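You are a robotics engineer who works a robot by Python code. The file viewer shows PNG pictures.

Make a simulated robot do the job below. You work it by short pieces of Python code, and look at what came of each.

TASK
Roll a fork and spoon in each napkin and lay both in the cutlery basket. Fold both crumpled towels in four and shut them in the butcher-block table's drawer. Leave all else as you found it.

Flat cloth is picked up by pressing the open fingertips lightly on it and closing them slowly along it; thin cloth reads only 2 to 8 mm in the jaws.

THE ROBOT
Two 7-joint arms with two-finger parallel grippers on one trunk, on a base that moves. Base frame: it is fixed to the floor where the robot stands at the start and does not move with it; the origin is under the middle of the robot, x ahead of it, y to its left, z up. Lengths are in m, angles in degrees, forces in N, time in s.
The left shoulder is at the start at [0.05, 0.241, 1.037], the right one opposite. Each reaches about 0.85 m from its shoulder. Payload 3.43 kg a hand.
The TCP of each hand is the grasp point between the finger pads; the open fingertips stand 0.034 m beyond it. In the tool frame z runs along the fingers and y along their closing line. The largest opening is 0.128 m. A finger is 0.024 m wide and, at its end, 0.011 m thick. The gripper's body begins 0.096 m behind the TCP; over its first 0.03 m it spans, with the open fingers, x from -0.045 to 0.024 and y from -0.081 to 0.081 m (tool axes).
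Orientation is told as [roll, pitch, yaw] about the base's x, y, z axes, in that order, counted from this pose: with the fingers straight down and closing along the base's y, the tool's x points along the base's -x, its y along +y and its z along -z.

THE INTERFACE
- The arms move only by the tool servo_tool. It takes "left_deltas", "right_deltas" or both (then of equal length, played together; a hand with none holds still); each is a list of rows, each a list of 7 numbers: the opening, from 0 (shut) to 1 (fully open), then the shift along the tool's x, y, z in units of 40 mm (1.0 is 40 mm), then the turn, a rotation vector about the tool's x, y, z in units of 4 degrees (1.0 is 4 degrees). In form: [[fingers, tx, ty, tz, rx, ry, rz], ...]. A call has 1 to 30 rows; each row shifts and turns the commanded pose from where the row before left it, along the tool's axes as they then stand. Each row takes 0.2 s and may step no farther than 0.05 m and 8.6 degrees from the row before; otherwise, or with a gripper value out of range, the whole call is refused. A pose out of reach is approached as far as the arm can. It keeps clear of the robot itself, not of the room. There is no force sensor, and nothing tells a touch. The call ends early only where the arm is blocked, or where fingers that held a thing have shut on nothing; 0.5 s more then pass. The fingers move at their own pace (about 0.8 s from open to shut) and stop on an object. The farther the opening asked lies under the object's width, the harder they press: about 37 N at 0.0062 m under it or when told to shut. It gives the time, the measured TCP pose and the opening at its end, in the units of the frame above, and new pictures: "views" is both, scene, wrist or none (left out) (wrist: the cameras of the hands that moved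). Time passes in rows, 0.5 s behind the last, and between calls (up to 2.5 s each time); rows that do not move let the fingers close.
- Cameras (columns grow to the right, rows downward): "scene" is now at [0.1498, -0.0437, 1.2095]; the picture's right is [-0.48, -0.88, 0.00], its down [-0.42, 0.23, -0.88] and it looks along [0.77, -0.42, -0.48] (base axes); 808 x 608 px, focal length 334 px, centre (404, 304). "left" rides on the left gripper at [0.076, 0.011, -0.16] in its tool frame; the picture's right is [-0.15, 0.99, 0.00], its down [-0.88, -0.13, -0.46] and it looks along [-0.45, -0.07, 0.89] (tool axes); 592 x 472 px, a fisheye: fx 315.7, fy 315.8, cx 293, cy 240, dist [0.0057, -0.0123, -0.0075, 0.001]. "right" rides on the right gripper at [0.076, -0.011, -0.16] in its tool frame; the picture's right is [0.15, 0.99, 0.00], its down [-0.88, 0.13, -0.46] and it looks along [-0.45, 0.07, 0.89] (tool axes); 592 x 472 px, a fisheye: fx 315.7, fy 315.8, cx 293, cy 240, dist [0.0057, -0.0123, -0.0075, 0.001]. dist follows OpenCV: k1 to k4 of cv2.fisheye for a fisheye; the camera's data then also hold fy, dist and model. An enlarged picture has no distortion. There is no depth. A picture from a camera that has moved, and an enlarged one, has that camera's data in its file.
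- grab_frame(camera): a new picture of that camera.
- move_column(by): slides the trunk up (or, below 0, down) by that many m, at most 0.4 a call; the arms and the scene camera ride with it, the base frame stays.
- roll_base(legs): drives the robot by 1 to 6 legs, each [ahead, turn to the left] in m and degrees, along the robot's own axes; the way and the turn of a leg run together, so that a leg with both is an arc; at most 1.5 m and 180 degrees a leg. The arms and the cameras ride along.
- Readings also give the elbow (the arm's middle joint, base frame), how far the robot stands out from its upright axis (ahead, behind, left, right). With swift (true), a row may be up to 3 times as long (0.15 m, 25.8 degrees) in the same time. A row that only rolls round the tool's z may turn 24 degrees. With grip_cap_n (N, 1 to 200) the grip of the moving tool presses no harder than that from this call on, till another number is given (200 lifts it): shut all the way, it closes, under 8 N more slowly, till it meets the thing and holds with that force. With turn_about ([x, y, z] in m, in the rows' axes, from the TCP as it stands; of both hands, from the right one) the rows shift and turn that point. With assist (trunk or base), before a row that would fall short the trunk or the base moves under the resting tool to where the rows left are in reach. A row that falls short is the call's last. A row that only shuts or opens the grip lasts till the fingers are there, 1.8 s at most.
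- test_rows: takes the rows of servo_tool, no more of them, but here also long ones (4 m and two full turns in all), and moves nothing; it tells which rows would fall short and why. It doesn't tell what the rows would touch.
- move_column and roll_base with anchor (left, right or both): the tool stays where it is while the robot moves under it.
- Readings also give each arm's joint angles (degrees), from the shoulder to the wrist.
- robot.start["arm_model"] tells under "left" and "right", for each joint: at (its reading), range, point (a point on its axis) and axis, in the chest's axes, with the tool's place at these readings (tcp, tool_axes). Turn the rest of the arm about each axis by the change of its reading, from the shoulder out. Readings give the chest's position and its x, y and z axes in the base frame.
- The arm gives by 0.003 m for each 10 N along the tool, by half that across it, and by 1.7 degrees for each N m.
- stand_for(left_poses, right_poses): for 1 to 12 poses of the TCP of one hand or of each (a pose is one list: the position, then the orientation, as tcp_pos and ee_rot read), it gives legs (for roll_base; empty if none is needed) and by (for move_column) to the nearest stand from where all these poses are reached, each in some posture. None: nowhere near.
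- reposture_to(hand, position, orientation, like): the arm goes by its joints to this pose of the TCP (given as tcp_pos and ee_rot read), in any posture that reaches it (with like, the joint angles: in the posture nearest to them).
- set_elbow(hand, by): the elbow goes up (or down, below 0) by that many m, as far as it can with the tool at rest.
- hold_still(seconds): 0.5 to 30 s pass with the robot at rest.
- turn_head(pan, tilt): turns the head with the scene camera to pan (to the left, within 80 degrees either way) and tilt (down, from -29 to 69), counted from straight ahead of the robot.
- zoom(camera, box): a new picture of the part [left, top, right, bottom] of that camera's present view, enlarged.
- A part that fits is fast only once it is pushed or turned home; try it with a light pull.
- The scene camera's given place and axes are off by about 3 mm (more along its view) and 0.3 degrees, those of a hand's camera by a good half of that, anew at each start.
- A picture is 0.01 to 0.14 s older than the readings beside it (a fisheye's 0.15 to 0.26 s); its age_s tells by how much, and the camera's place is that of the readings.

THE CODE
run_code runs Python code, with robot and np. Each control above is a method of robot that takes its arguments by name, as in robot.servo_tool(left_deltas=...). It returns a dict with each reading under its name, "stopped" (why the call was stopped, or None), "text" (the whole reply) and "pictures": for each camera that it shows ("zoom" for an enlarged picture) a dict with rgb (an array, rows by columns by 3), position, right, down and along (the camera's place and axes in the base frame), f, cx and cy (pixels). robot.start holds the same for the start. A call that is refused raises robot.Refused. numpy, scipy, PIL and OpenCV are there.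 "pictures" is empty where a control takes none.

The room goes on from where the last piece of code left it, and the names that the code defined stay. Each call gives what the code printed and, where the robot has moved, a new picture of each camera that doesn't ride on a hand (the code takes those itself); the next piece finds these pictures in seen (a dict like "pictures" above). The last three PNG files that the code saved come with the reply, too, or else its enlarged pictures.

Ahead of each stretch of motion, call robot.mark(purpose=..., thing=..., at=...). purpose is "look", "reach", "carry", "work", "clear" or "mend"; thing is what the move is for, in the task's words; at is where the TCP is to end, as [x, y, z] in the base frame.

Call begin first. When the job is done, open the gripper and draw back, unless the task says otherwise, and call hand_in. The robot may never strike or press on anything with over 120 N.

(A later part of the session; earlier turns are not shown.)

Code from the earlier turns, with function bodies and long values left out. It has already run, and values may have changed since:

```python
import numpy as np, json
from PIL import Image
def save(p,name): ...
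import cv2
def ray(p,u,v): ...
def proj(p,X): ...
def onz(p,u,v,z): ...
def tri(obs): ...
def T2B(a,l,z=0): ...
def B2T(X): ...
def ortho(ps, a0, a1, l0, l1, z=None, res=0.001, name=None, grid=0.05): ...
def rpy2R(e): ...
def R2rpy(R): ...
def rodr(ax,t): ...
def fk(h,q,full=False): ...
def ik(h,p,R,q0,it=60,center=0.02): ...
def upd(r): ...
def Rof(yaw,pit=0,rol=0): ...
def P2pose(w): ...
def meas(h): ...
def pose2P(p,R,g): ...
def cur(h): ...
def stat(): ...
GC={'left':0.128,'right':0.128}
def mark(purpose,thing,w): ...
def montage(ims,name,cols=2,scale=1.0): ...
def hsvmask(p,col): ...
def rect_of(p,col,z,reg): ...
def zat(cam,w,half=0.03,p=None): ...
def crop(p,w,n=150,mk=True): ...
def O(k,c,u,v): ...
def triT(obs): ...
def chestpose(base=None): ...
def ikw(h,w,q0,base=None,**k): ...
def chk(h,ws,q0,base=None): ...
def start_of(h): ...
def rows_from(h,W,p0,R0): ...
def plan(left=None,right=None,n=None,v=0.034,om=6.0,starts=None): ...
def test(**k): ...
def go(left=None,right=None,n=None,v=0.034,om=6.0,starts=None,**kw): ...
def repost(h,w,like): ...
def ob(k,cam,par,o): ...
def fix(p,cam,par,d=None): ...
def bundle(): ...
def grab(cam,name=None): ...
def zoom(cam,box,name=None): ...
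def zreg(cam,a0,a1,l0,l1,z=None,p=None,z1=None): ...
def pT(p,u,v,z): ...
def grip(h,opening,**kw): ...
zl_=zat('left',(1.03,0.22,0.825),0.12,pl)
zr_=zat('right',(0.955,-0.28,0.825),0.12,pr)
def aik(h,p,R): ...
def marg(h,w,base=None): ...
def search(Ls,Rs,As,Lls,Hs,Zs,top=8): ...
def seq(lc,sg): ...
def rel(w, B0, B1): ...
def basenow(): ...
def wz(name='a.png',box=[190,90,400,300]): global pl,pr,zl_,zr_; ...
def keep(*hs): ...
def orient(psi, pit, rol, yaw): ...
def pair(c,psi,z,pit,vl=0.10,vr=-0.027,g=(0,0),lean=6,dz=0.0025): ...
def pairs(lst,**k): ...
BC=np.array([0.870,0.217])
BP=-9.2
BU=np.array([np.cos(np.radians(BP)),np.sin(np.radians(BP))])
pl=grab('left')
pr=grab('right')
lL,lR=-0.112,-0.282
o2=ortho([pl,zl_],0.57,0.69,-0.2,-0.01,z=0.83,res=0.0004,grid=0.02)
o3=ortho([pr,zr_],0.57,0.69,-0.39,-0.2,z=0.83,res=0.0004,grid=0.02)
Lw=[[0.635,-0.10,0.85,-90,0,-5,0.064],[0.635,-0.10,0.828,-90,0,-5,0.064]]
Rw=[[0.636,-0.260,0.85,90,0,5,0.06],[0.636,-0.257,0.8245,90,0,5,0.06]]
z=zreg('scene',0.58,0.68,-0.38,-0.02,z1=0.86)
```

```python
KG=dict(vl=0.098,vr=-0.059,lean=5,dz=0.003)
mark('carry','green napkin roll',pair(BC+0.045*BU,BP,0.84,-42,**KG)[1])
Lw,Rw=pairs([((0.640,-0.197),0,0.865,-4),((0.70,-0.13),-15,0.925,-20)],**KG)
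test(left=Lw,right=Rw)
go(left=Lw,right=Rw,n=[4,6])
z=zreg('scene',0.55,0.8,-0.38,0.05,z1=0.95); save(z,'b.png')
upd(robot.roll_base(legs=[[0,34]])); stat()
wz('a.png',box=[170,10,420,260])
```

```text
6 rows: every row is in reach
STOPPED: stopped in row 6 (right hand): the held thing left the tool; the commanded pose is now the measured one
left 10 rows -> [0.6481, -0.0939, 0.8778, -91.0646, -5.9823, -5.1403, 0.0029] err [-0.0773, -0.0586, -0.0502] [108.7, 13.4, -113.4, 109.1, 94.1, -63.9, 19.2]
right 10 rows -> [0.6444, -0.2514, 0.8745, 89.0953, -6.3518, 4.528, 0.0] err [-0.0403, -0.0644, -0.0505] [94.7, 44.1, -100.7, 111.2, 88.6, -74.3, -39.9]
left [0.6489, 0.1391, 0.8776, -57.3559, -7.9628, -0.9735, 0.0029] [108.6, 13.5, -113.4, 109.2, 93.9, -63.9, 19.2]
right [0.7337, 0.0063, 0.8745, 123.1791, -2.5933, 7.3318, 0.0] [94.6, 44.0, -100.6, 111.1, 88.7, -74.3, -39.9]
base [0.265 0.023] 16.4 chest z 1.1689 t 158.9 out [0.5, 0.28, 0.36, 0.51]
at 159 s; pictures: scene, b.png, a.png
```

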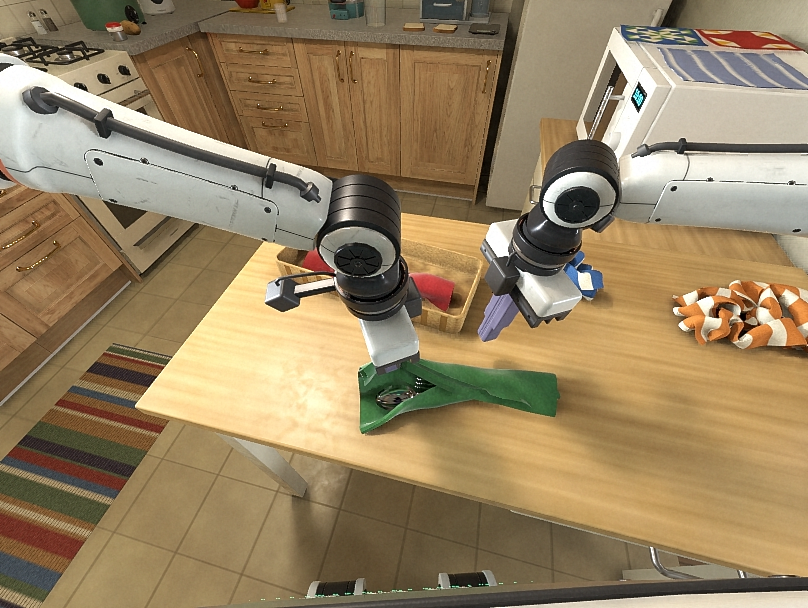

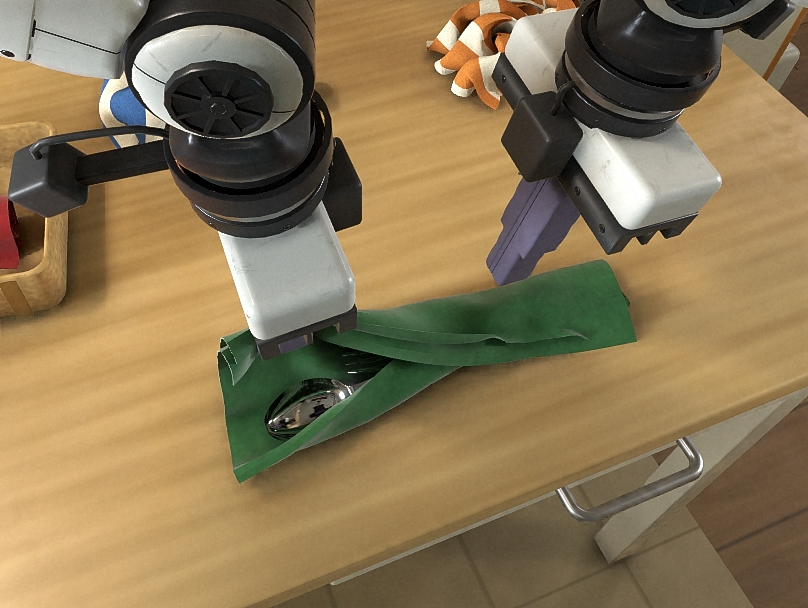

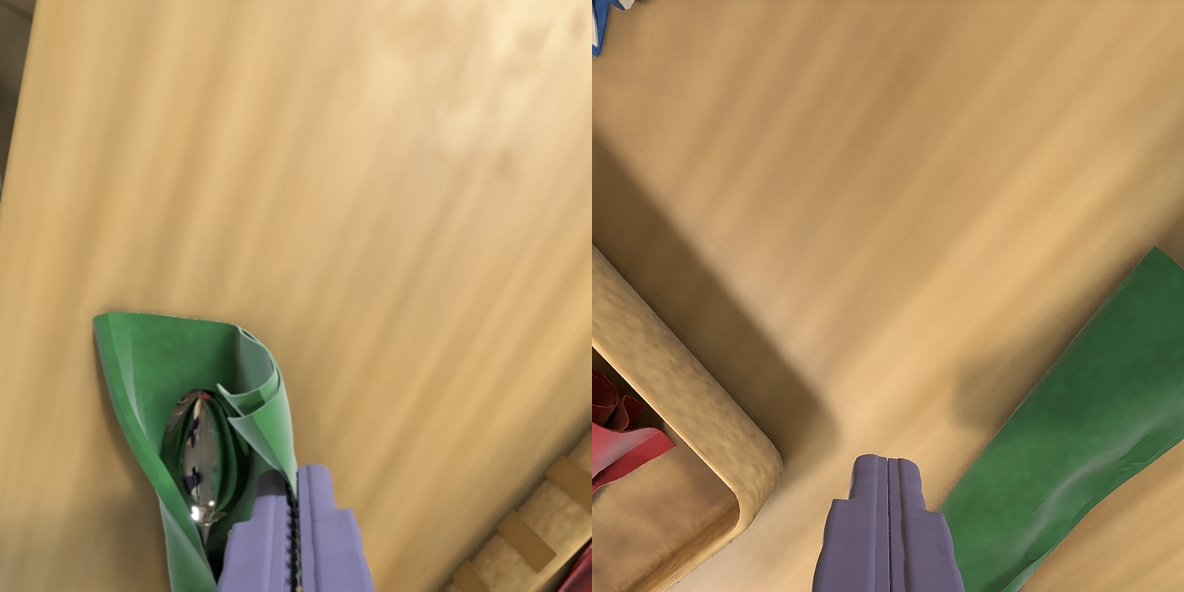

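```python
class Halt(Exception): pass
_go=go
def go(*a,**k):
    r=_go(*a,**k)
    if r.get('stopped'): raise Halt(r['stopped'])
    return r
S8=grab('scene'); z=zreg('scene',0.56,0.72,-0.16,0.24,z1=0.88,p=S8); save(z,'a.png')
pl=grab('left');pr=grab('right')
montage([pl,pr,zoom('left',[170,140,350,320]),zoom('right',[270,100,560,390])],'b.png')
ortho([S8,z],0.52,0.78,-0.2,0.28,z=0.828,res=0.0005,grid=0.02,name='c.png')
```

```text
at 159 s; pictures: a.png, b.png, c.png
```

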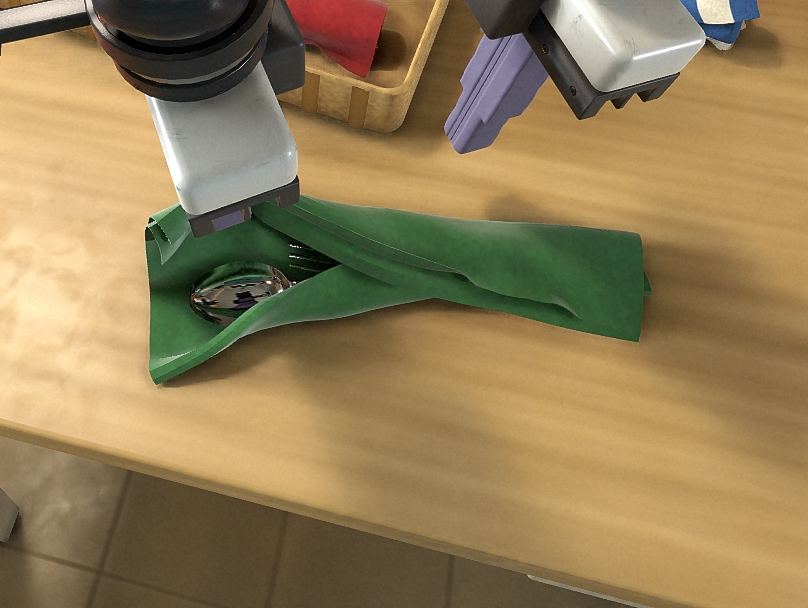

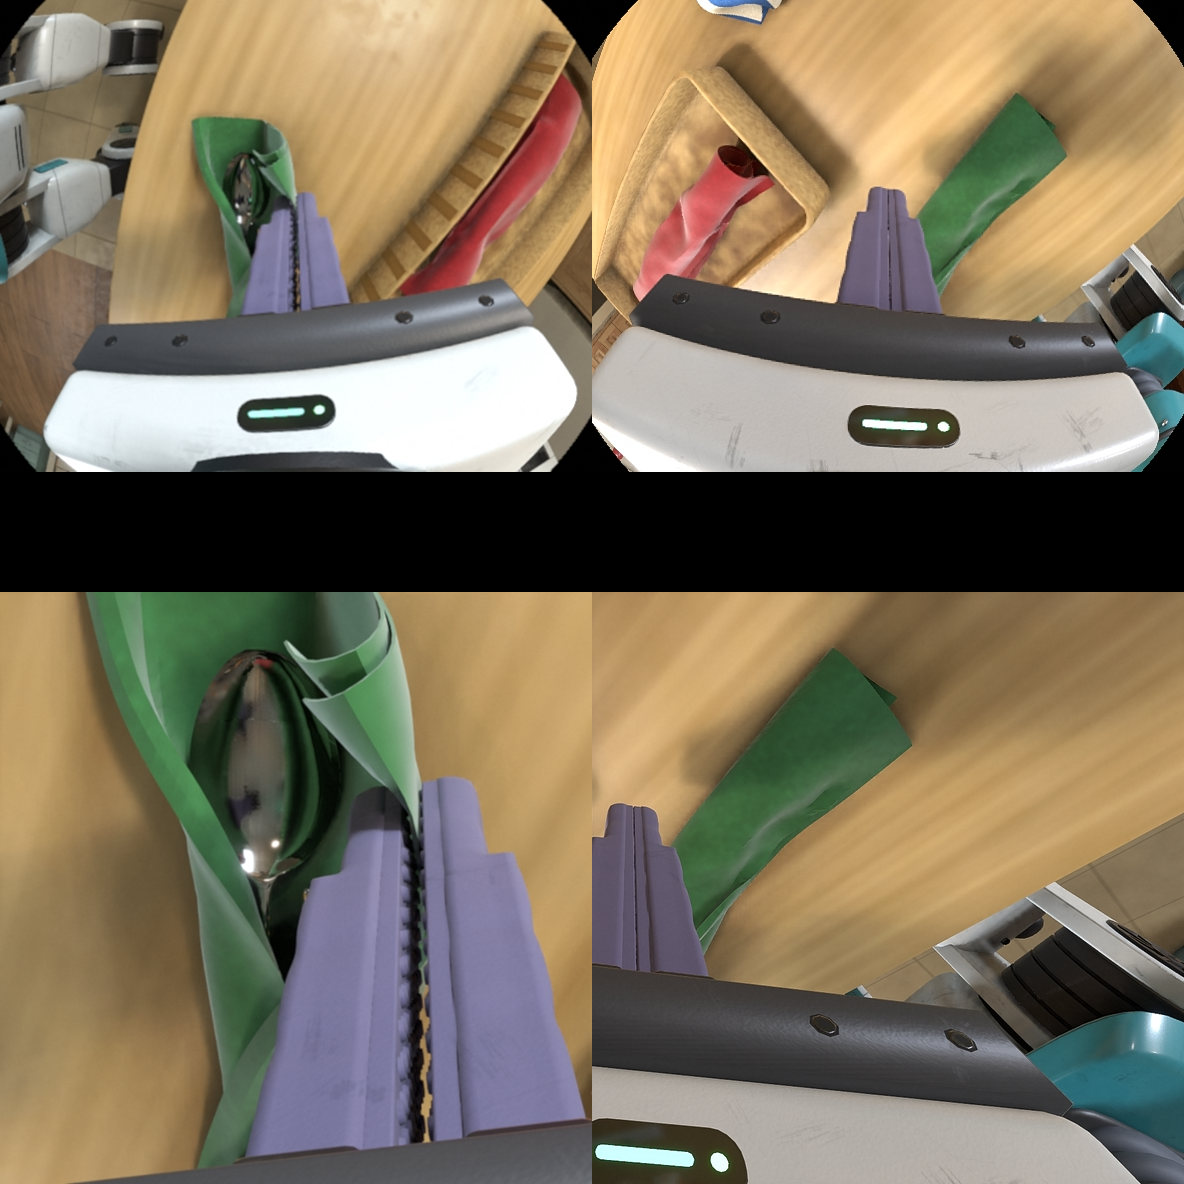

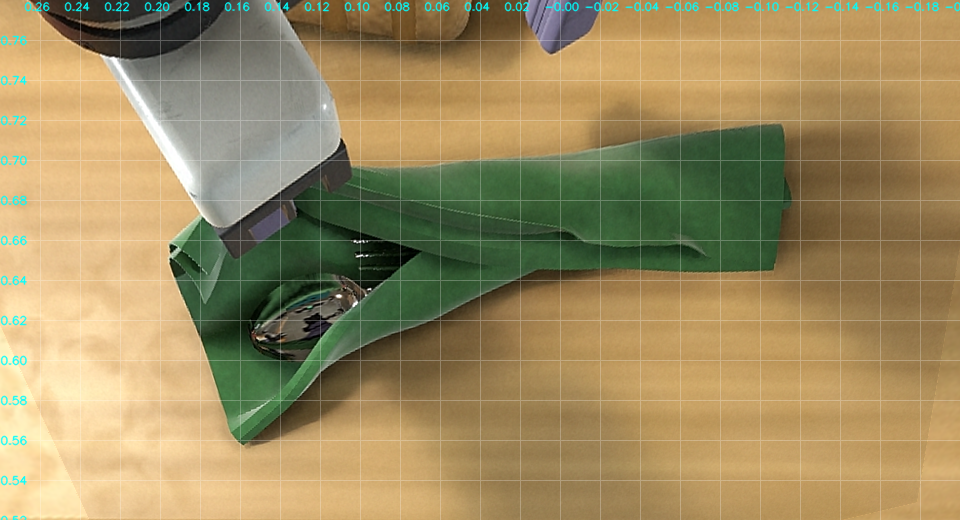

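```python
zl2=zoom('left',[170,90,350,270]); z2=zreg('scene',0.55,0.68,0.04,0.2,z1=0.87,p=S8)
def epi(pa,u,v,pb,im,z0=0.82,z1=0.89,col=(255,255,0)):
    for zz in np.arange(z0,z1+1e-6,0.01):
        q=proj(pb,onz(pa,u,v,zz)); cv2.circle(im,(int(q[0]),int(q[1])),2,col,-1)
        if round(zz*100)%2==0: cv2.putText(im,'%d'%round(zz*100),(int(q[0])+3,int(q[1])),0,0.35,col,1)
im=zl2['rgb'].copy()
for (u,v) in [(157,384),(205,360),(245,318),(295,288),(191,299),(340,264)]: epi(z,u,v,zl2,im)
montage([im,z2],'a.png')
```

```text
at 159 s; pictures: a.png
```

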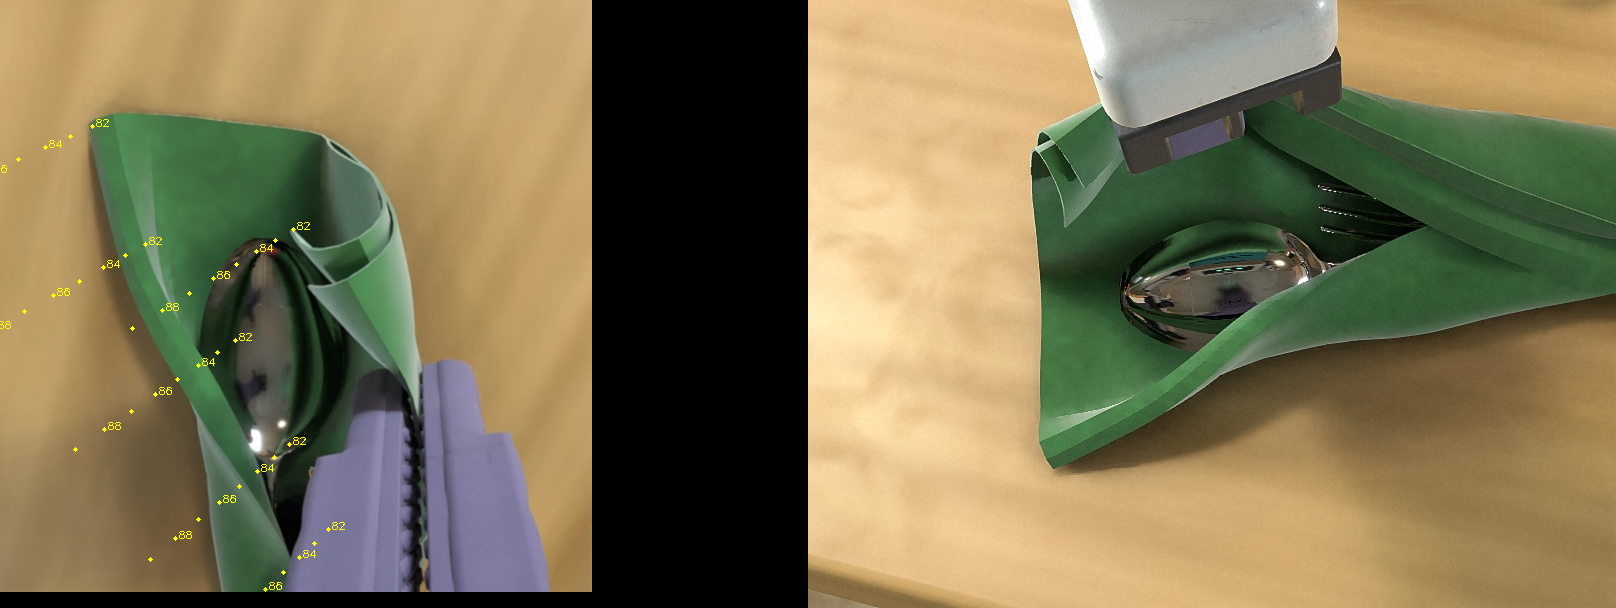

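```python
tip=pT(z,191,299,0.835); neck=pT(z,290,285,0.835); print(tip,neck)
GP=18.5; GU=np.array([np.cos(np.radians(GP)),np.sin(np.radians(GP))]);GV=np.array([-GU[1],GU[0]]); G0=(tip[:2]+neck[:2])/2
def uv(x): d=np.array(x[:2])-G0; return np.round([d@GU,d@GV,x[2]],4)
print(G0)
for (u,v,zz) in [(157,384,0.822),(205,360,0.833),(245,318,0.845),(295,288,0.85),(340,264,0.85),(290,245,0.84),(290,268,0.84),(640,235,0.835),(650,293,0.825),(640,341,0.822),(430,298,0.825),(430,213,0.84),(147,225,0.85),(300,320,0.825)]: print((u,v),uv(pT(z,u,v,zz)))
print(uv(cur('left')))
```

```text
[0.6078 0.1523 0.835 ] [0.6299 0.097  0.835 ]
[0.61885 0.12465]
(157, 384) [-0.045   0.0515  0.822 ]
(205, 360) [-0.0379  0.0233  0.833 ]
(245, 318) [-0.0204 -0.001   0.845 ]
(295, 288) [-0.0072 -0.0312  0.85  ]
(340, 264) [ 0.0053 -0.0594  0.85  ]
(290, 245) [ 0.0254 -0.0323  0.84  ]
(290, 268) [ 0.0103 -0.0306  0.84  ]
(640, 235) [ 0.0148 -0.2511  0.835 ]
(650, 293) [-0.0187 -0.2477  0.825 ]
(640, 341) [-0.0459 -0.2318  0.822 ]
(430, 298) [-0.0097 -0.114   0.825 ]
(430, 213) [ 0.0394 -0.1226  0.84  ]
(147, 225) [0.0415 0.054  0.85  ]
(300, 320) [-0.0162 -0.0338  0.825 ]
[0.0331 0.0042 0.8776]
at 159 s; pictures: none, as the robot has not moved
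```

```python
def G(h,u,v,z,psi=GP,pit=0,lean=0,g=0):
    c=G0+u*GU+v*GV
    return [c[0],c[1],z,*orient(psi,pit,-lean if h=='left' else lean,-90 if h=='left' else 90),g]
GC['left']=0;GC['right']=0
Lw=[G('left',0.05,0.006,0.873,26,8,12),G('left',0.072,0.008,0.856,20,28,22)]
Rw=[G('right',0.02,-0.10,0.885,32,-3,12,0.014),G('right',-0.012,-0.028,0.872,28,0,20,0.026)]
test(left=Lw,right=Rw,n=[4,5])
mark('mend','green napkin',G('right',-0.014,-0.016,0.843,28,0,20))
go(left=Lw,right=Rw,n=[4,5],grip_cap_n=200)
wz('a.png',box=[170,90,420,340]); S8=grab('scene'); z=zreg('scene',0.56,0.72,-0.02,0.22,z1=0.88,p=S8); save(z,'b.png')
```

```text
9 rows: every row is in reach
left 9 rows -> [0.6844, 0.1548, 0.8561, -69.4135, 18.9474, -30.2711, 0.0029] err [-0.0002, -0.0003, 0.0001] [84.9, 20.5, -99.6, 70.3, 125.5, -77.2, -38.3]
right 9 rows -> [0.6165, 0.0943, 0.8717, 119.5183, 9.7484, 17.6639, 0.027] err [0.0001, 0.0, -0.0003] [88.1, 37.2, -96.6, 118.0, 92.6, -65.1, -22.6]
at 162 s; pictures: scene, a.png, b.png
```

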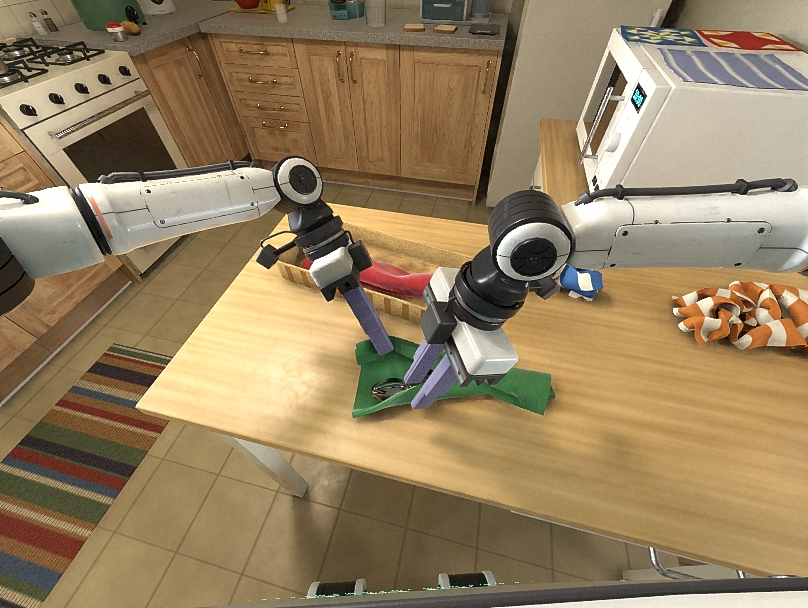

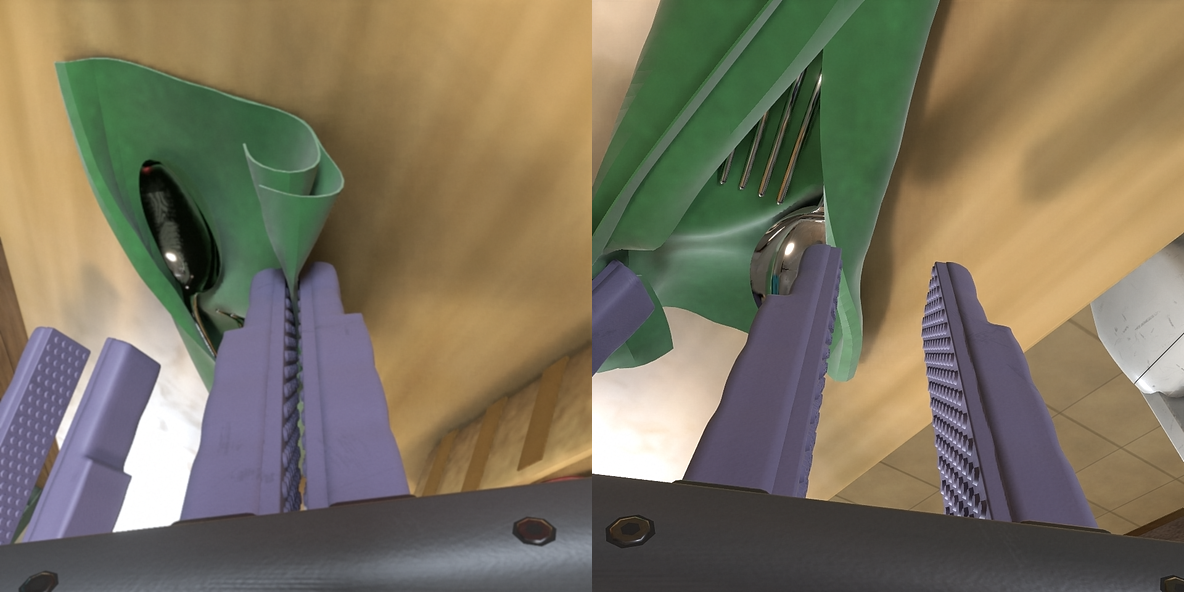

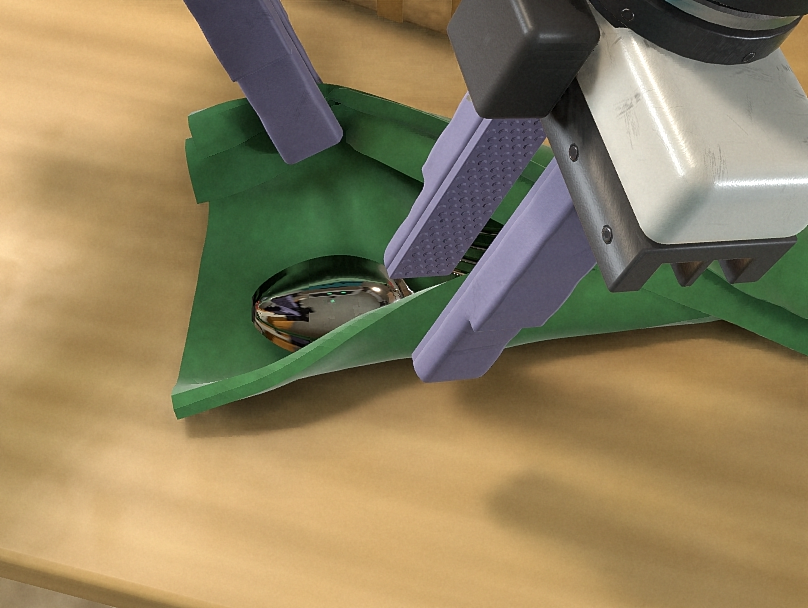

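```python
im=zr_['rgb'].copy(); im2=zl_['rgb'].copy()
P_=[(174,398),(280,360),(350,322),(410,295),(252,312),(402,285)]
for (u,v) in P_: epi(z,u,v,zr_,im,0.82,0.87); epi(z,u,v,zl_,im2,0.82,0.87)
montage([cv2.resize(im2[0:450,0:350],None,fx=2,fy=2),cv2.resize(im[0:450,100:450],None,fx=2,fy=2)],'a.png')
```

```text
at 162 s; pictures: a.png
```

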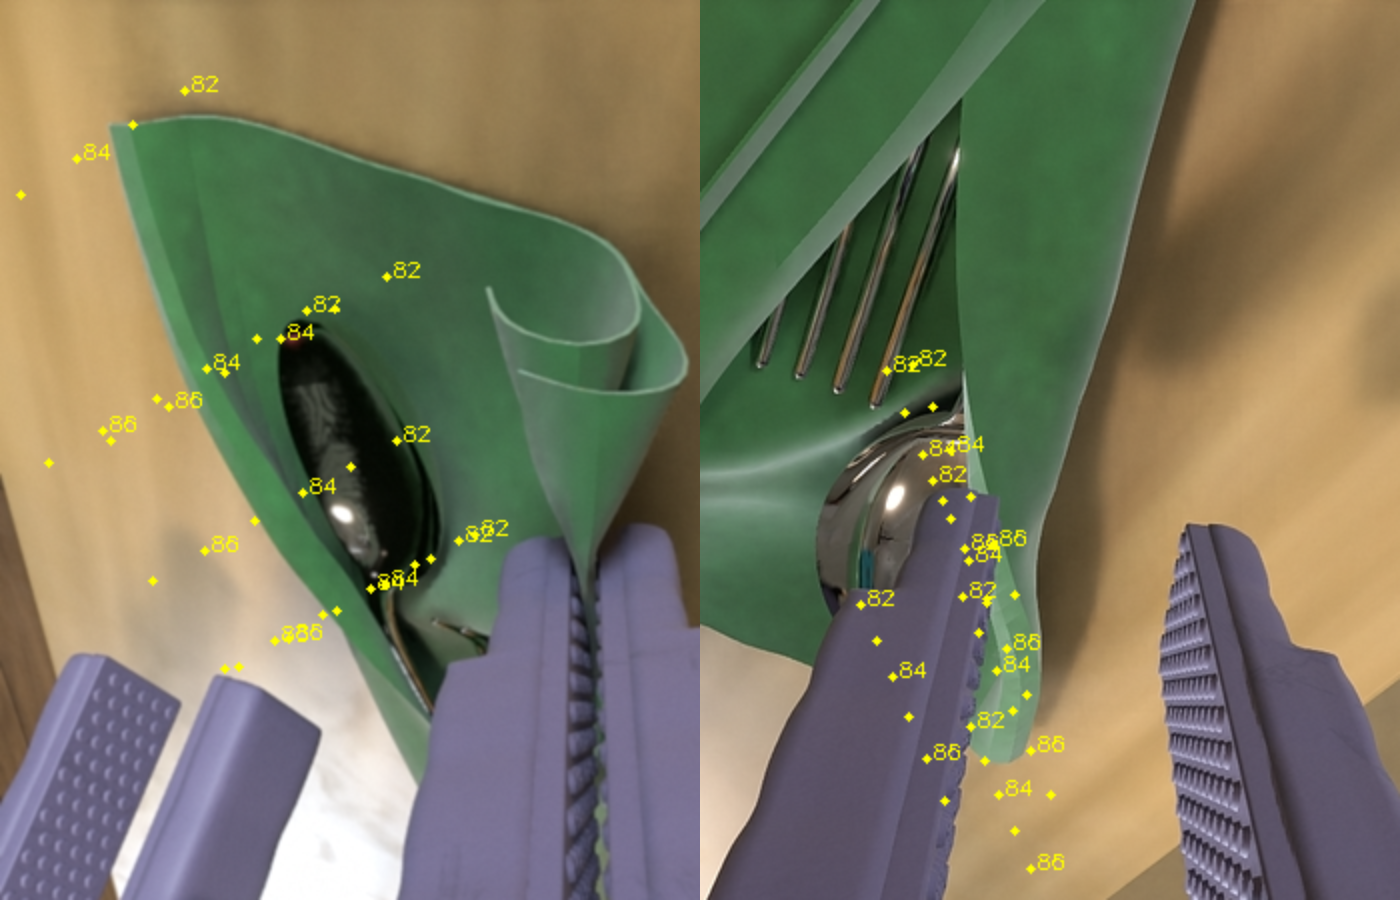

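```python
for (u,v),zz in zip(P_,[0.831,0.841,0.846,0.848,0.838,0.840]): print((u,v),uv(pT(z,u,v,zz)))
print('tines',[uv(pT(zr_,u-592,v,0.841)) for u,v in[(779,203),(722,183)]],'bowl far',uv(pT(z,320,256,0.832)))
```

```text
(174, 398) [-0.0163  0.0656  0.831 ]
(280, 360) [-0.0099  0.0267  0.841 ]
(350, 322) [0.00e+00 6.00e-04 8.46e-01]
(410, 295) [ 0.0076 -0.022   0.848 ]
(252, 312) [0.011  0.0364 0.838 ]
(402, 285) [ 0.0157 -0.02    0.84  ]
tines [array([ 0.0259, -0.0277,  0.841 ]), array([ 0.0452, -0.0291,  0.841 ])] bowl far [0.0347 0.0099 0.832 ]
at 162 s; pictures: none, as the robot has not moved
```

```python
Rw=[G('right',0.003,-0.008,0.857,32,12,17,0.022),G('right',0.000,-0.003,0.841,34,15,15,0.02)]
test(right=Rw,n=[3,3])
go(right=Rw,n=[3,3])
pr=grab('right'); z1=zoom('right',[220,110,370,260])
grip('right',0)
pr=grab('right'); z2=zoom('right',[220,110,370,260]); pl=grab('left'); z3=zoom('left',[170,90,350,270]); montage([z1,z2,z3],'a.png',cols=3)
z=zreg('scene',0.56,0.72,0.02,0.22,z1=0.88); save(z,'b.png')
```

```text
6 rows: every row is in reach
right 6 rows -> [0.6197, 0.1217, 0.8408, 122.7171, 20.6554, 4.104, 0.0191] err [-0.0001, -0.0001, -0.0002] [85.8, 19.8, -98.4, 92.5, 106.8, -77.0, -36.5]
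grip [0.0016]
at 164 s; pictures: scene, a.png, b.png
```

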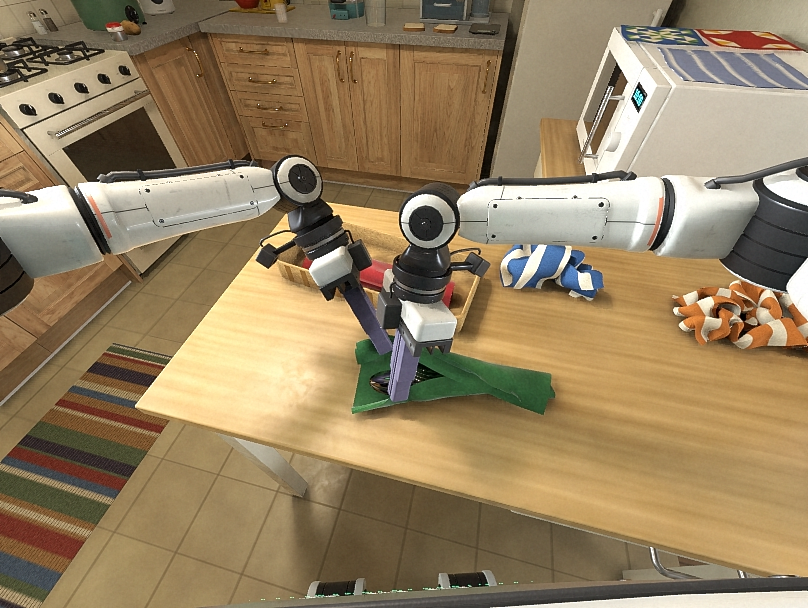

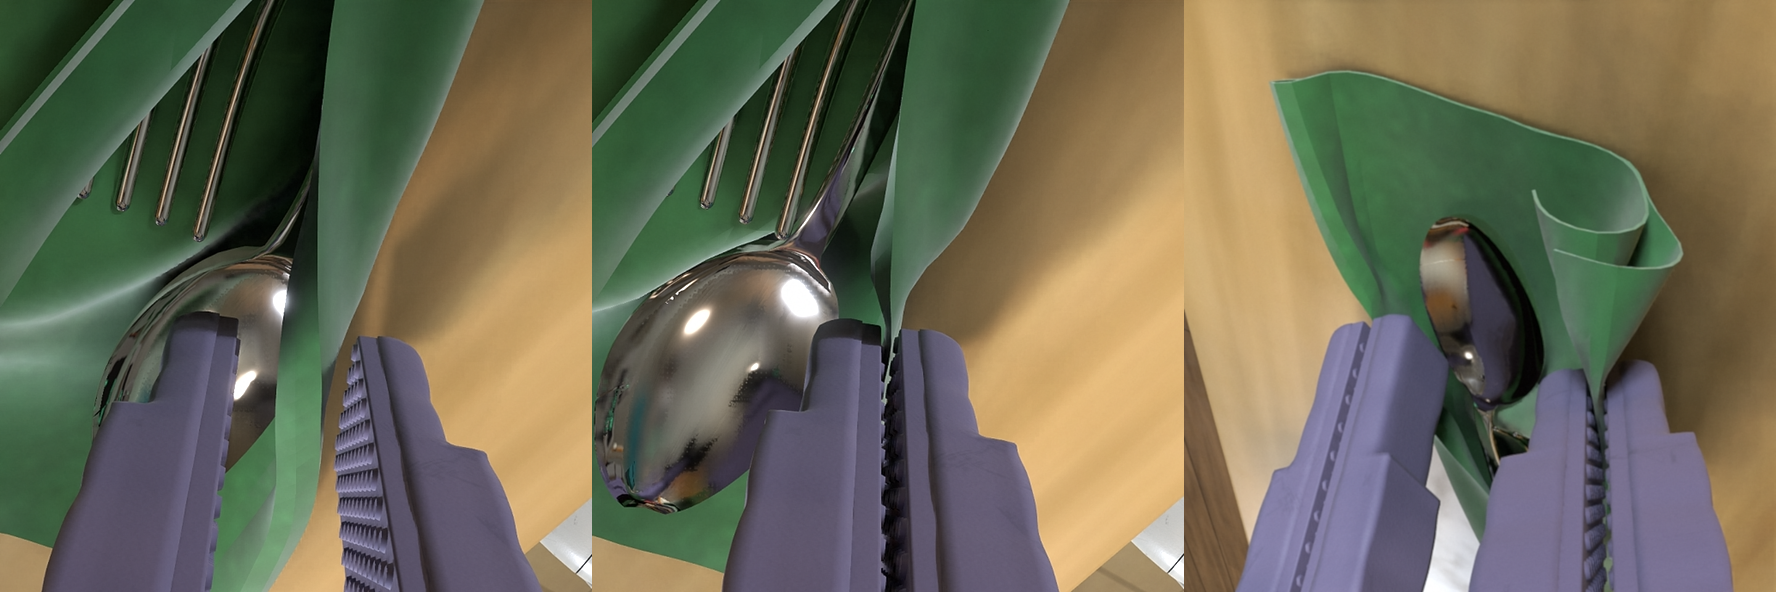

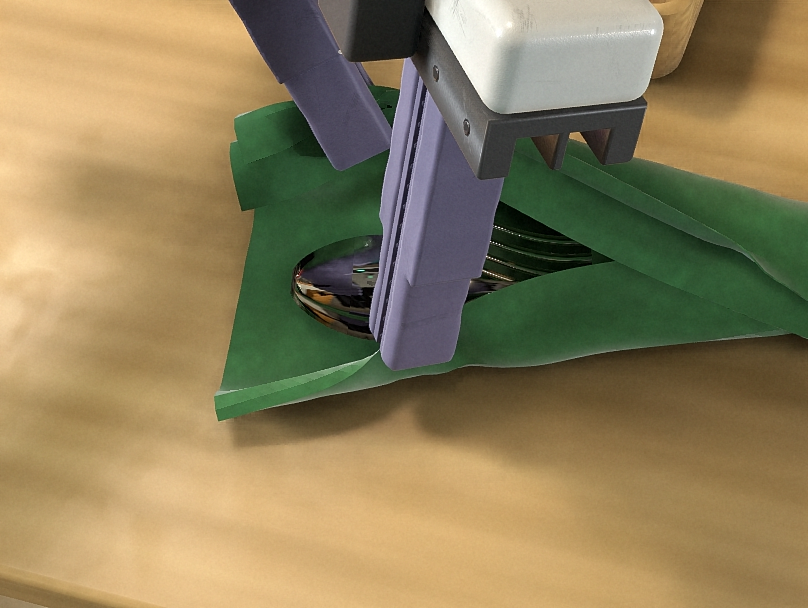

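```python
Rw=[G('right',0.010,-0.003,0.853,30,16,17),G('right',0.036,-0.005,0.857,24,22,20),G('right',0.064,-0.007,0.850,18,28,22)]
Lw=[G('left',0.078,0.010,0.857,20,28,24),G('left',0.09,0.012,0.855,18,28,25),G('left',0.100,0.014,0.852,16,28,25)]
test(left=Lw,right=Rw,n=[3,4,4])
go(left=Lw,right=Rw,n=[3,4,4])
wz('a.png',box=[170,70,400,300]); z=zreg('scene',0.58,0.76,-0.14,0.24,z1=0.88); save(z,'b.png')
```

```text
11 rows: every row is in reach
left 11 rows -> [0.7091, 0.1696, 0.8522, -73.307, 20.0825, -31.4962, 0.0029] err [-0.0001, -0.0001, 0.0002] [83.4, 16.8, -98.5, 58.6, 127.1, -82.2, -48.3]
right 11 rows -> [0.6814, 0.1385, 0.8505, 106.4957, 32.9412, 12.7621, 0.0016] err [-0.0004, 0.0002, 0.0005] [80.3, 18.3, -92.4, 68.0, 118.7, -83.4, -40.8]
at 167 s; pictures: scene, a.png, b.png
```

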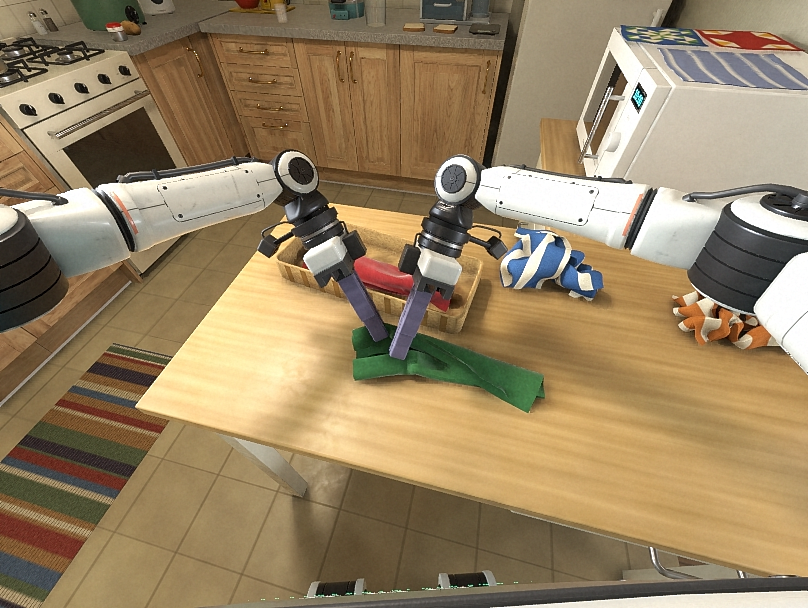

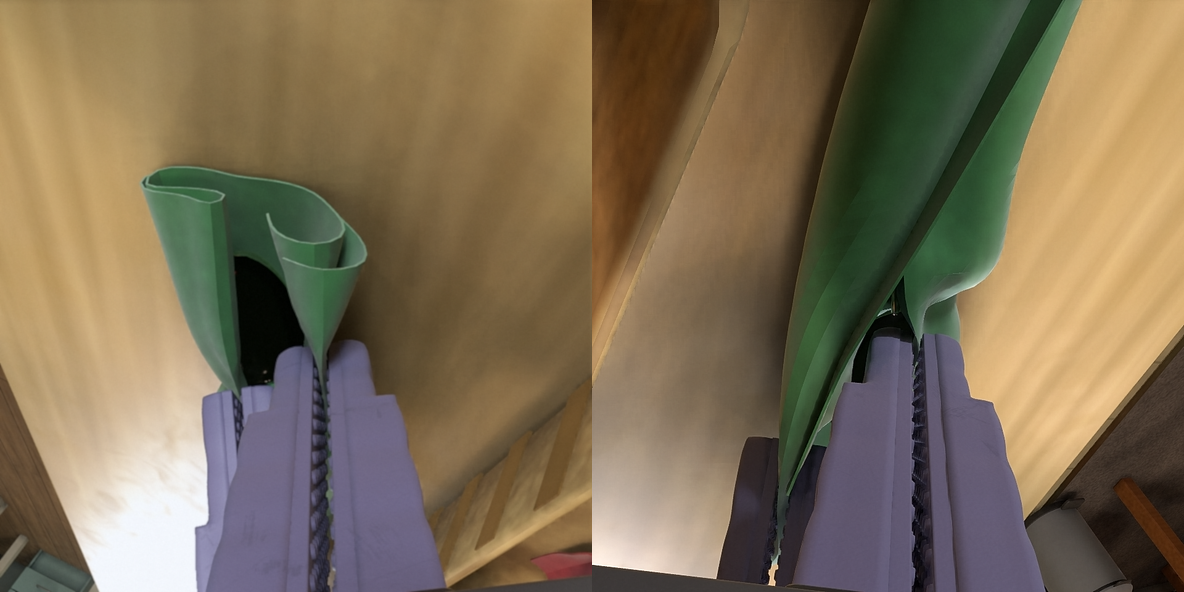

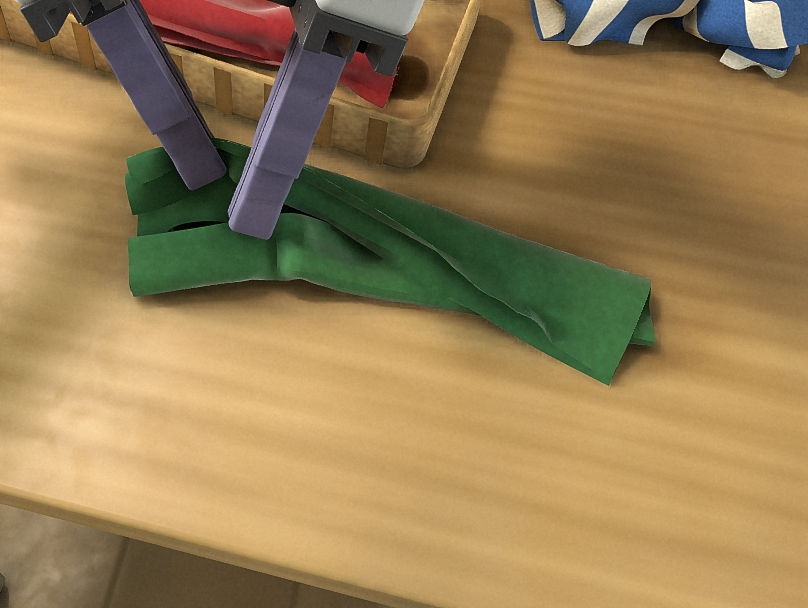

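```python
print('fold corner',triT([(z,130,238),(zl_,222,195)]),'near fold',triT([(z,133,294),(zl_,143,183)]),'bowl tip',triT([(z,170,231),(zl_,240,257)]))
print('bowl far rim',pT(zl_,290,300,0.826),pT(zl_,304,345,0.826))
o=ortho([z],0.58,0.76,-0.14,0.24,z=0.83,res=0.0004,grid=0.02,name='a.png')
```

```text
fold corner ([0.6657, 0.2081, 0.8353], [0.0004, 0.0004]) near fold ([0.635, 0.1957, 0.8295], [0.0005, 0.0005]) bowl tip ([0.6734, 0.1873, 0.8362], [0.0023, 0.0023])
bowl far rim [0.6857 0.1689 0.826 ] [0.693  0.1501 0.826 ]
at 167 s; pictures: a.png
```

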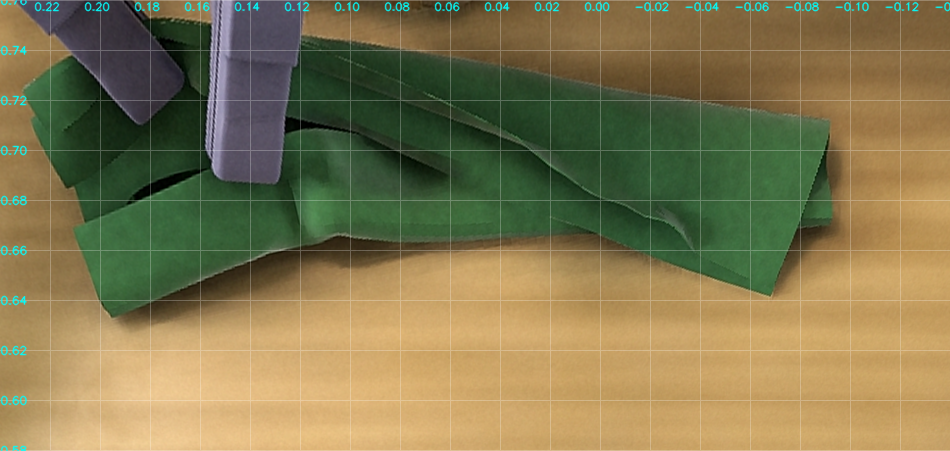

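```python
def Wp(h,a,l,z,psi=0,pit=0,lean=0,g=0): return [a,l,z,*orient(psi,pit,-lean if h=='left' else lean,-90 if h=='left' else 90),g]
grip('right',0.012)
go(right=[Wp('right',0.690,0.128,0.872,16,26,22,0.012),Wp('right',0.685,0.03,0.895,5,5,12,0.03)],n=[3,4])
z=zreg('scene',0.58,0.76,-0.14,0.24,z1=0.88); save(z,'c.png')
Lw=[Wp('left',0.700,0.166,0.864,14,16,18),Wp('left',0.675,0.160,0.864,12,-4,10),Wp('left',0.645,0.153,0.848,10,-24,5)]
test(left=Lw,n=[3,4,4])
go(left=Lw,n=[3,4,4])
wz('a.png',box=[170,70,400,300]); z=zreg('scene',0.58,0.76,-0.14,0.24,z1=0.88); save(z,'b.png')
```

```text
grip [0.0117]
right 7 rows -> [0.6851, 0.0304, 0.8954, 94.7521, 6.0538, 11.4937, 0.0295] err [0.0001, 0.0004, 0.0004] [95.2, 43.7, -98.5, 112.6, 98.8, -73.2, -10.7]
11 rows: every row is in reach
left 11 rows -> [0.6449, 0.1527, 0.8477, -81.1849, -24.5865, -1.0482, 0.0029] err [-0.0001, -0.0003, -0.0003] [104.7, 16.7, -119.0, 125.4, 60.0, -63.4, 20.8]
at 172 s; pictures: scene, c.png, a.png, b.png
```

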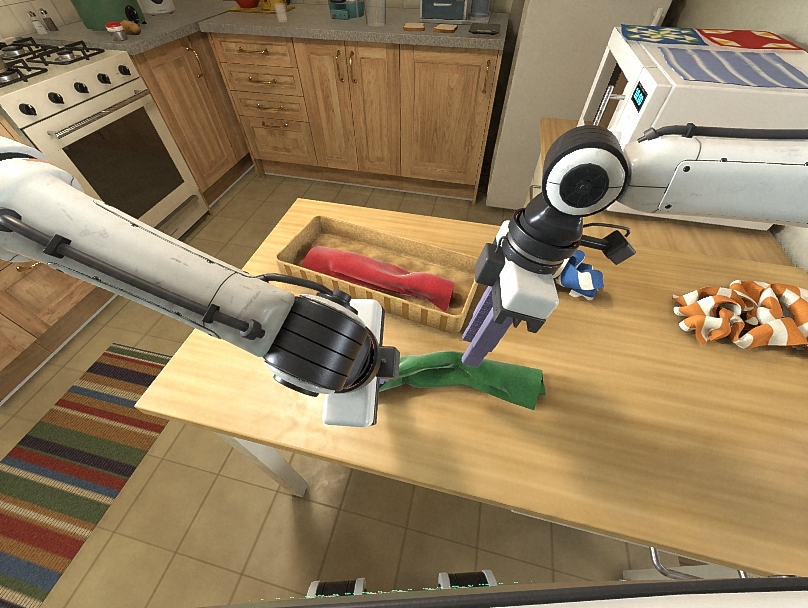

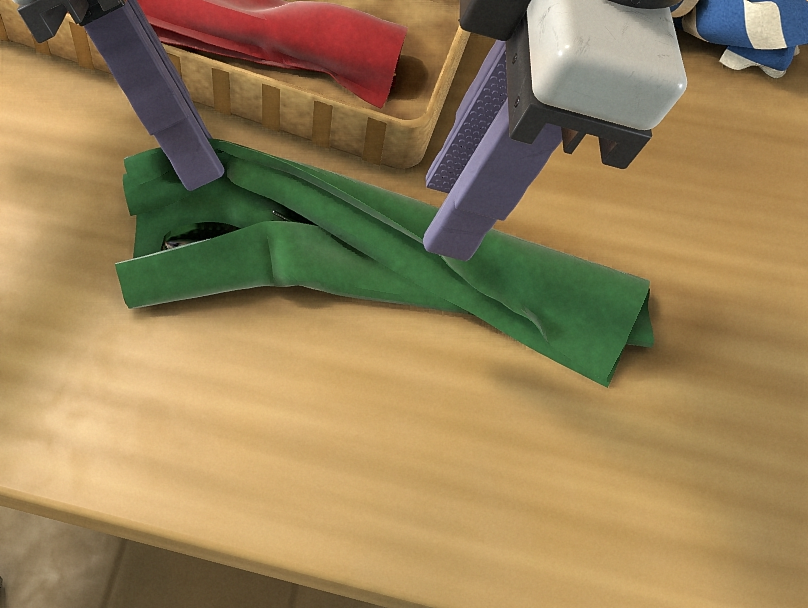

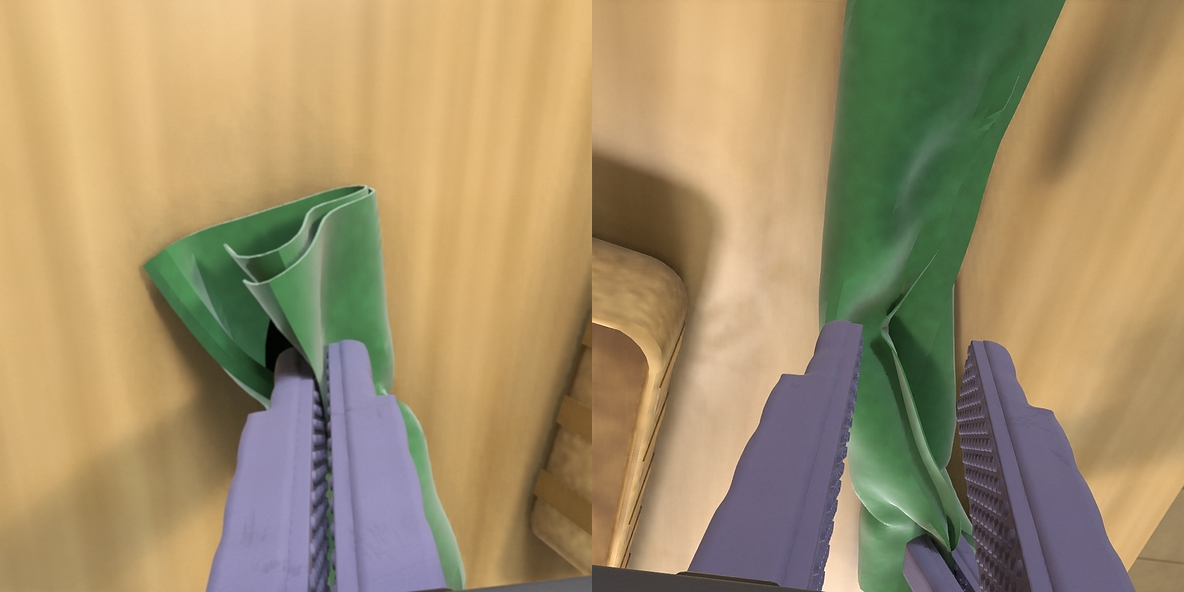

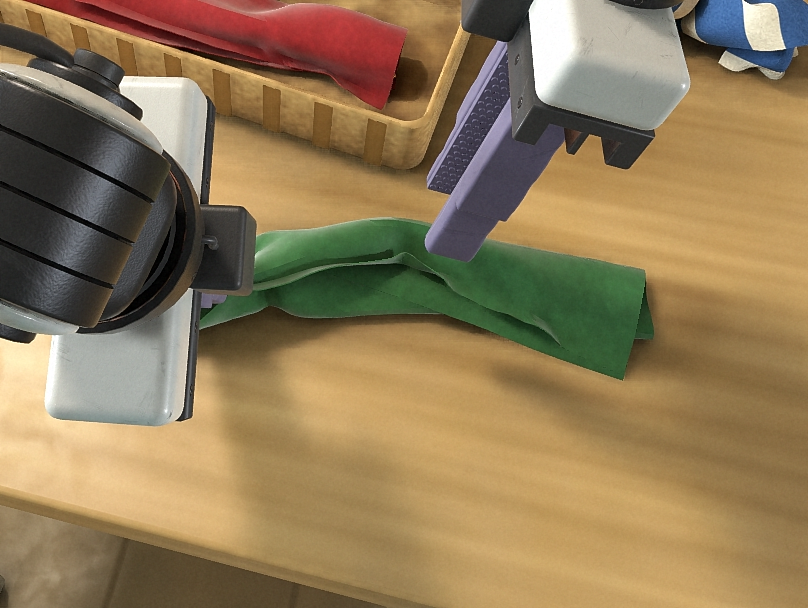

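```python
pr=grab('right'); zr2=zoom('right',[200,0,420,220])
o1=ortho([z],0.60,0.76,-0.14,0.24,z=0.824,res=0.0004,grid=0.02); o2=ortho([pr,zr2],0.60,0.76,-0.14,0.24,z=0.824,res=0.0004,grid=0.02)
montage([o1,o2],'a.png',cols=1); save(zr2,'b.png')
```

```text
at 172 s; pictures: a.png, b.png
```

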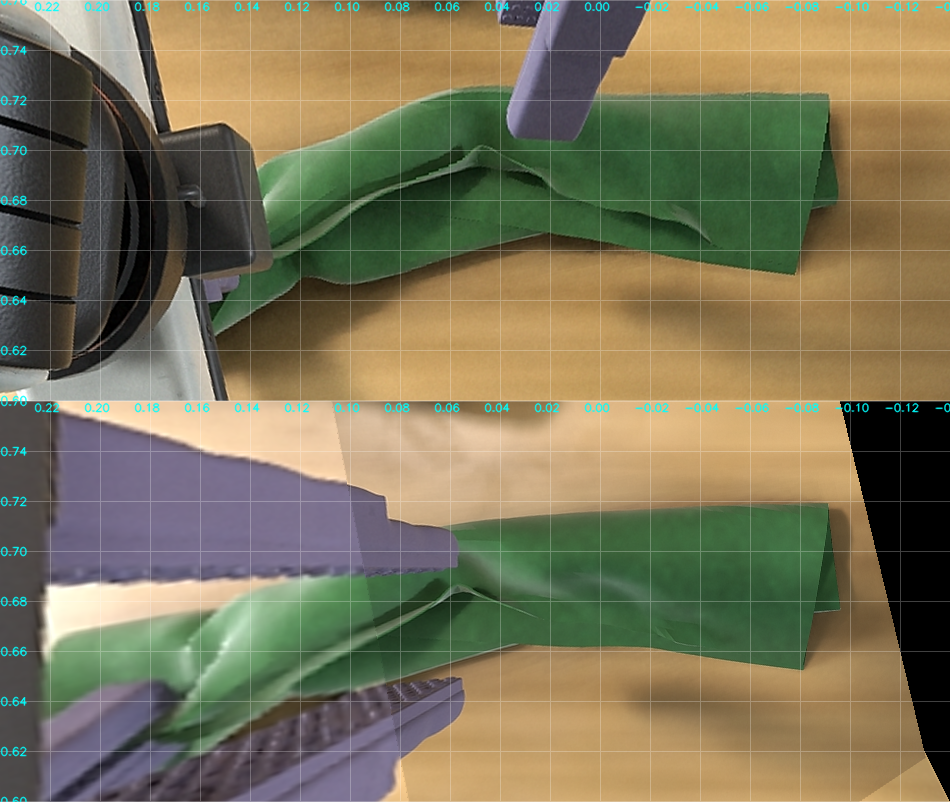

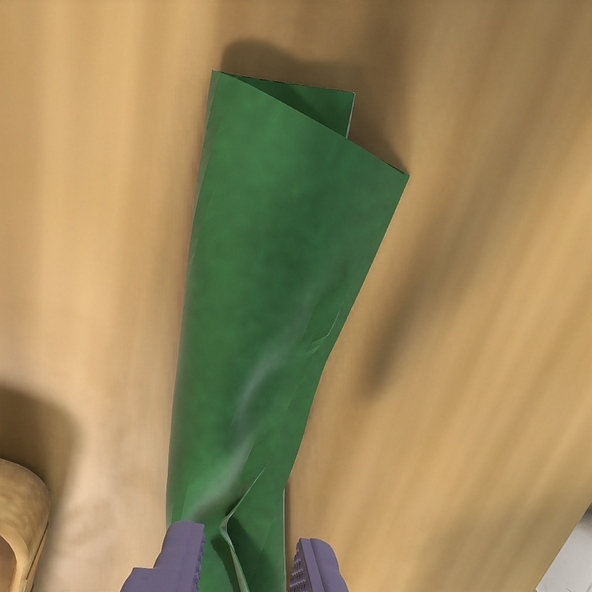

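```python
Rw=[Wp('right',0.665,-0.045,0.865,-6,-3,2,0.03),Wp('right',0.662,-0.056,0.84,-9,-3,0,0.03),Wp('right',0.662,-0.056,0.8195,-9,-3,0,0.03)]
test(right=Rw)
go(right=Rw,n=[3,2,4])
go(right=[Wp('right',0.668,-0.057,0.8187,-9,-3,0,0.0)],n=[7],starts=keep('right')); grip('right',0)
pr=grab('right'); zoom('right',[200,90,390,280],'a.png'); z=zreg('scene',0.58,0.76,-0.14,0.24,z1=0.88); save(z,'b.png')
```

```text
5 rows: every row is in reach
right 9 rows -> [0.6625, -0.0557, 0.8224, 81.1082, -3.177, -0.3962, 0.0295] err [0.0005, 0.0003, 0.0029] [93.2, 48.5, -109.9, 126.7, 77.8, -75.4, 15.0]
right 7 rows -> [0.669, -0.0561, 0.8228, 80.7929, -3.5189, -0.1651, 0.0018] err [0.001, 0.0009, 0.0041] [93.2, 48.9, -109.7, 125.9, 77.8, -75.2, 14.2]
grip [0.0018]
at 181 s; pictures: scene, a.png, b.png
```

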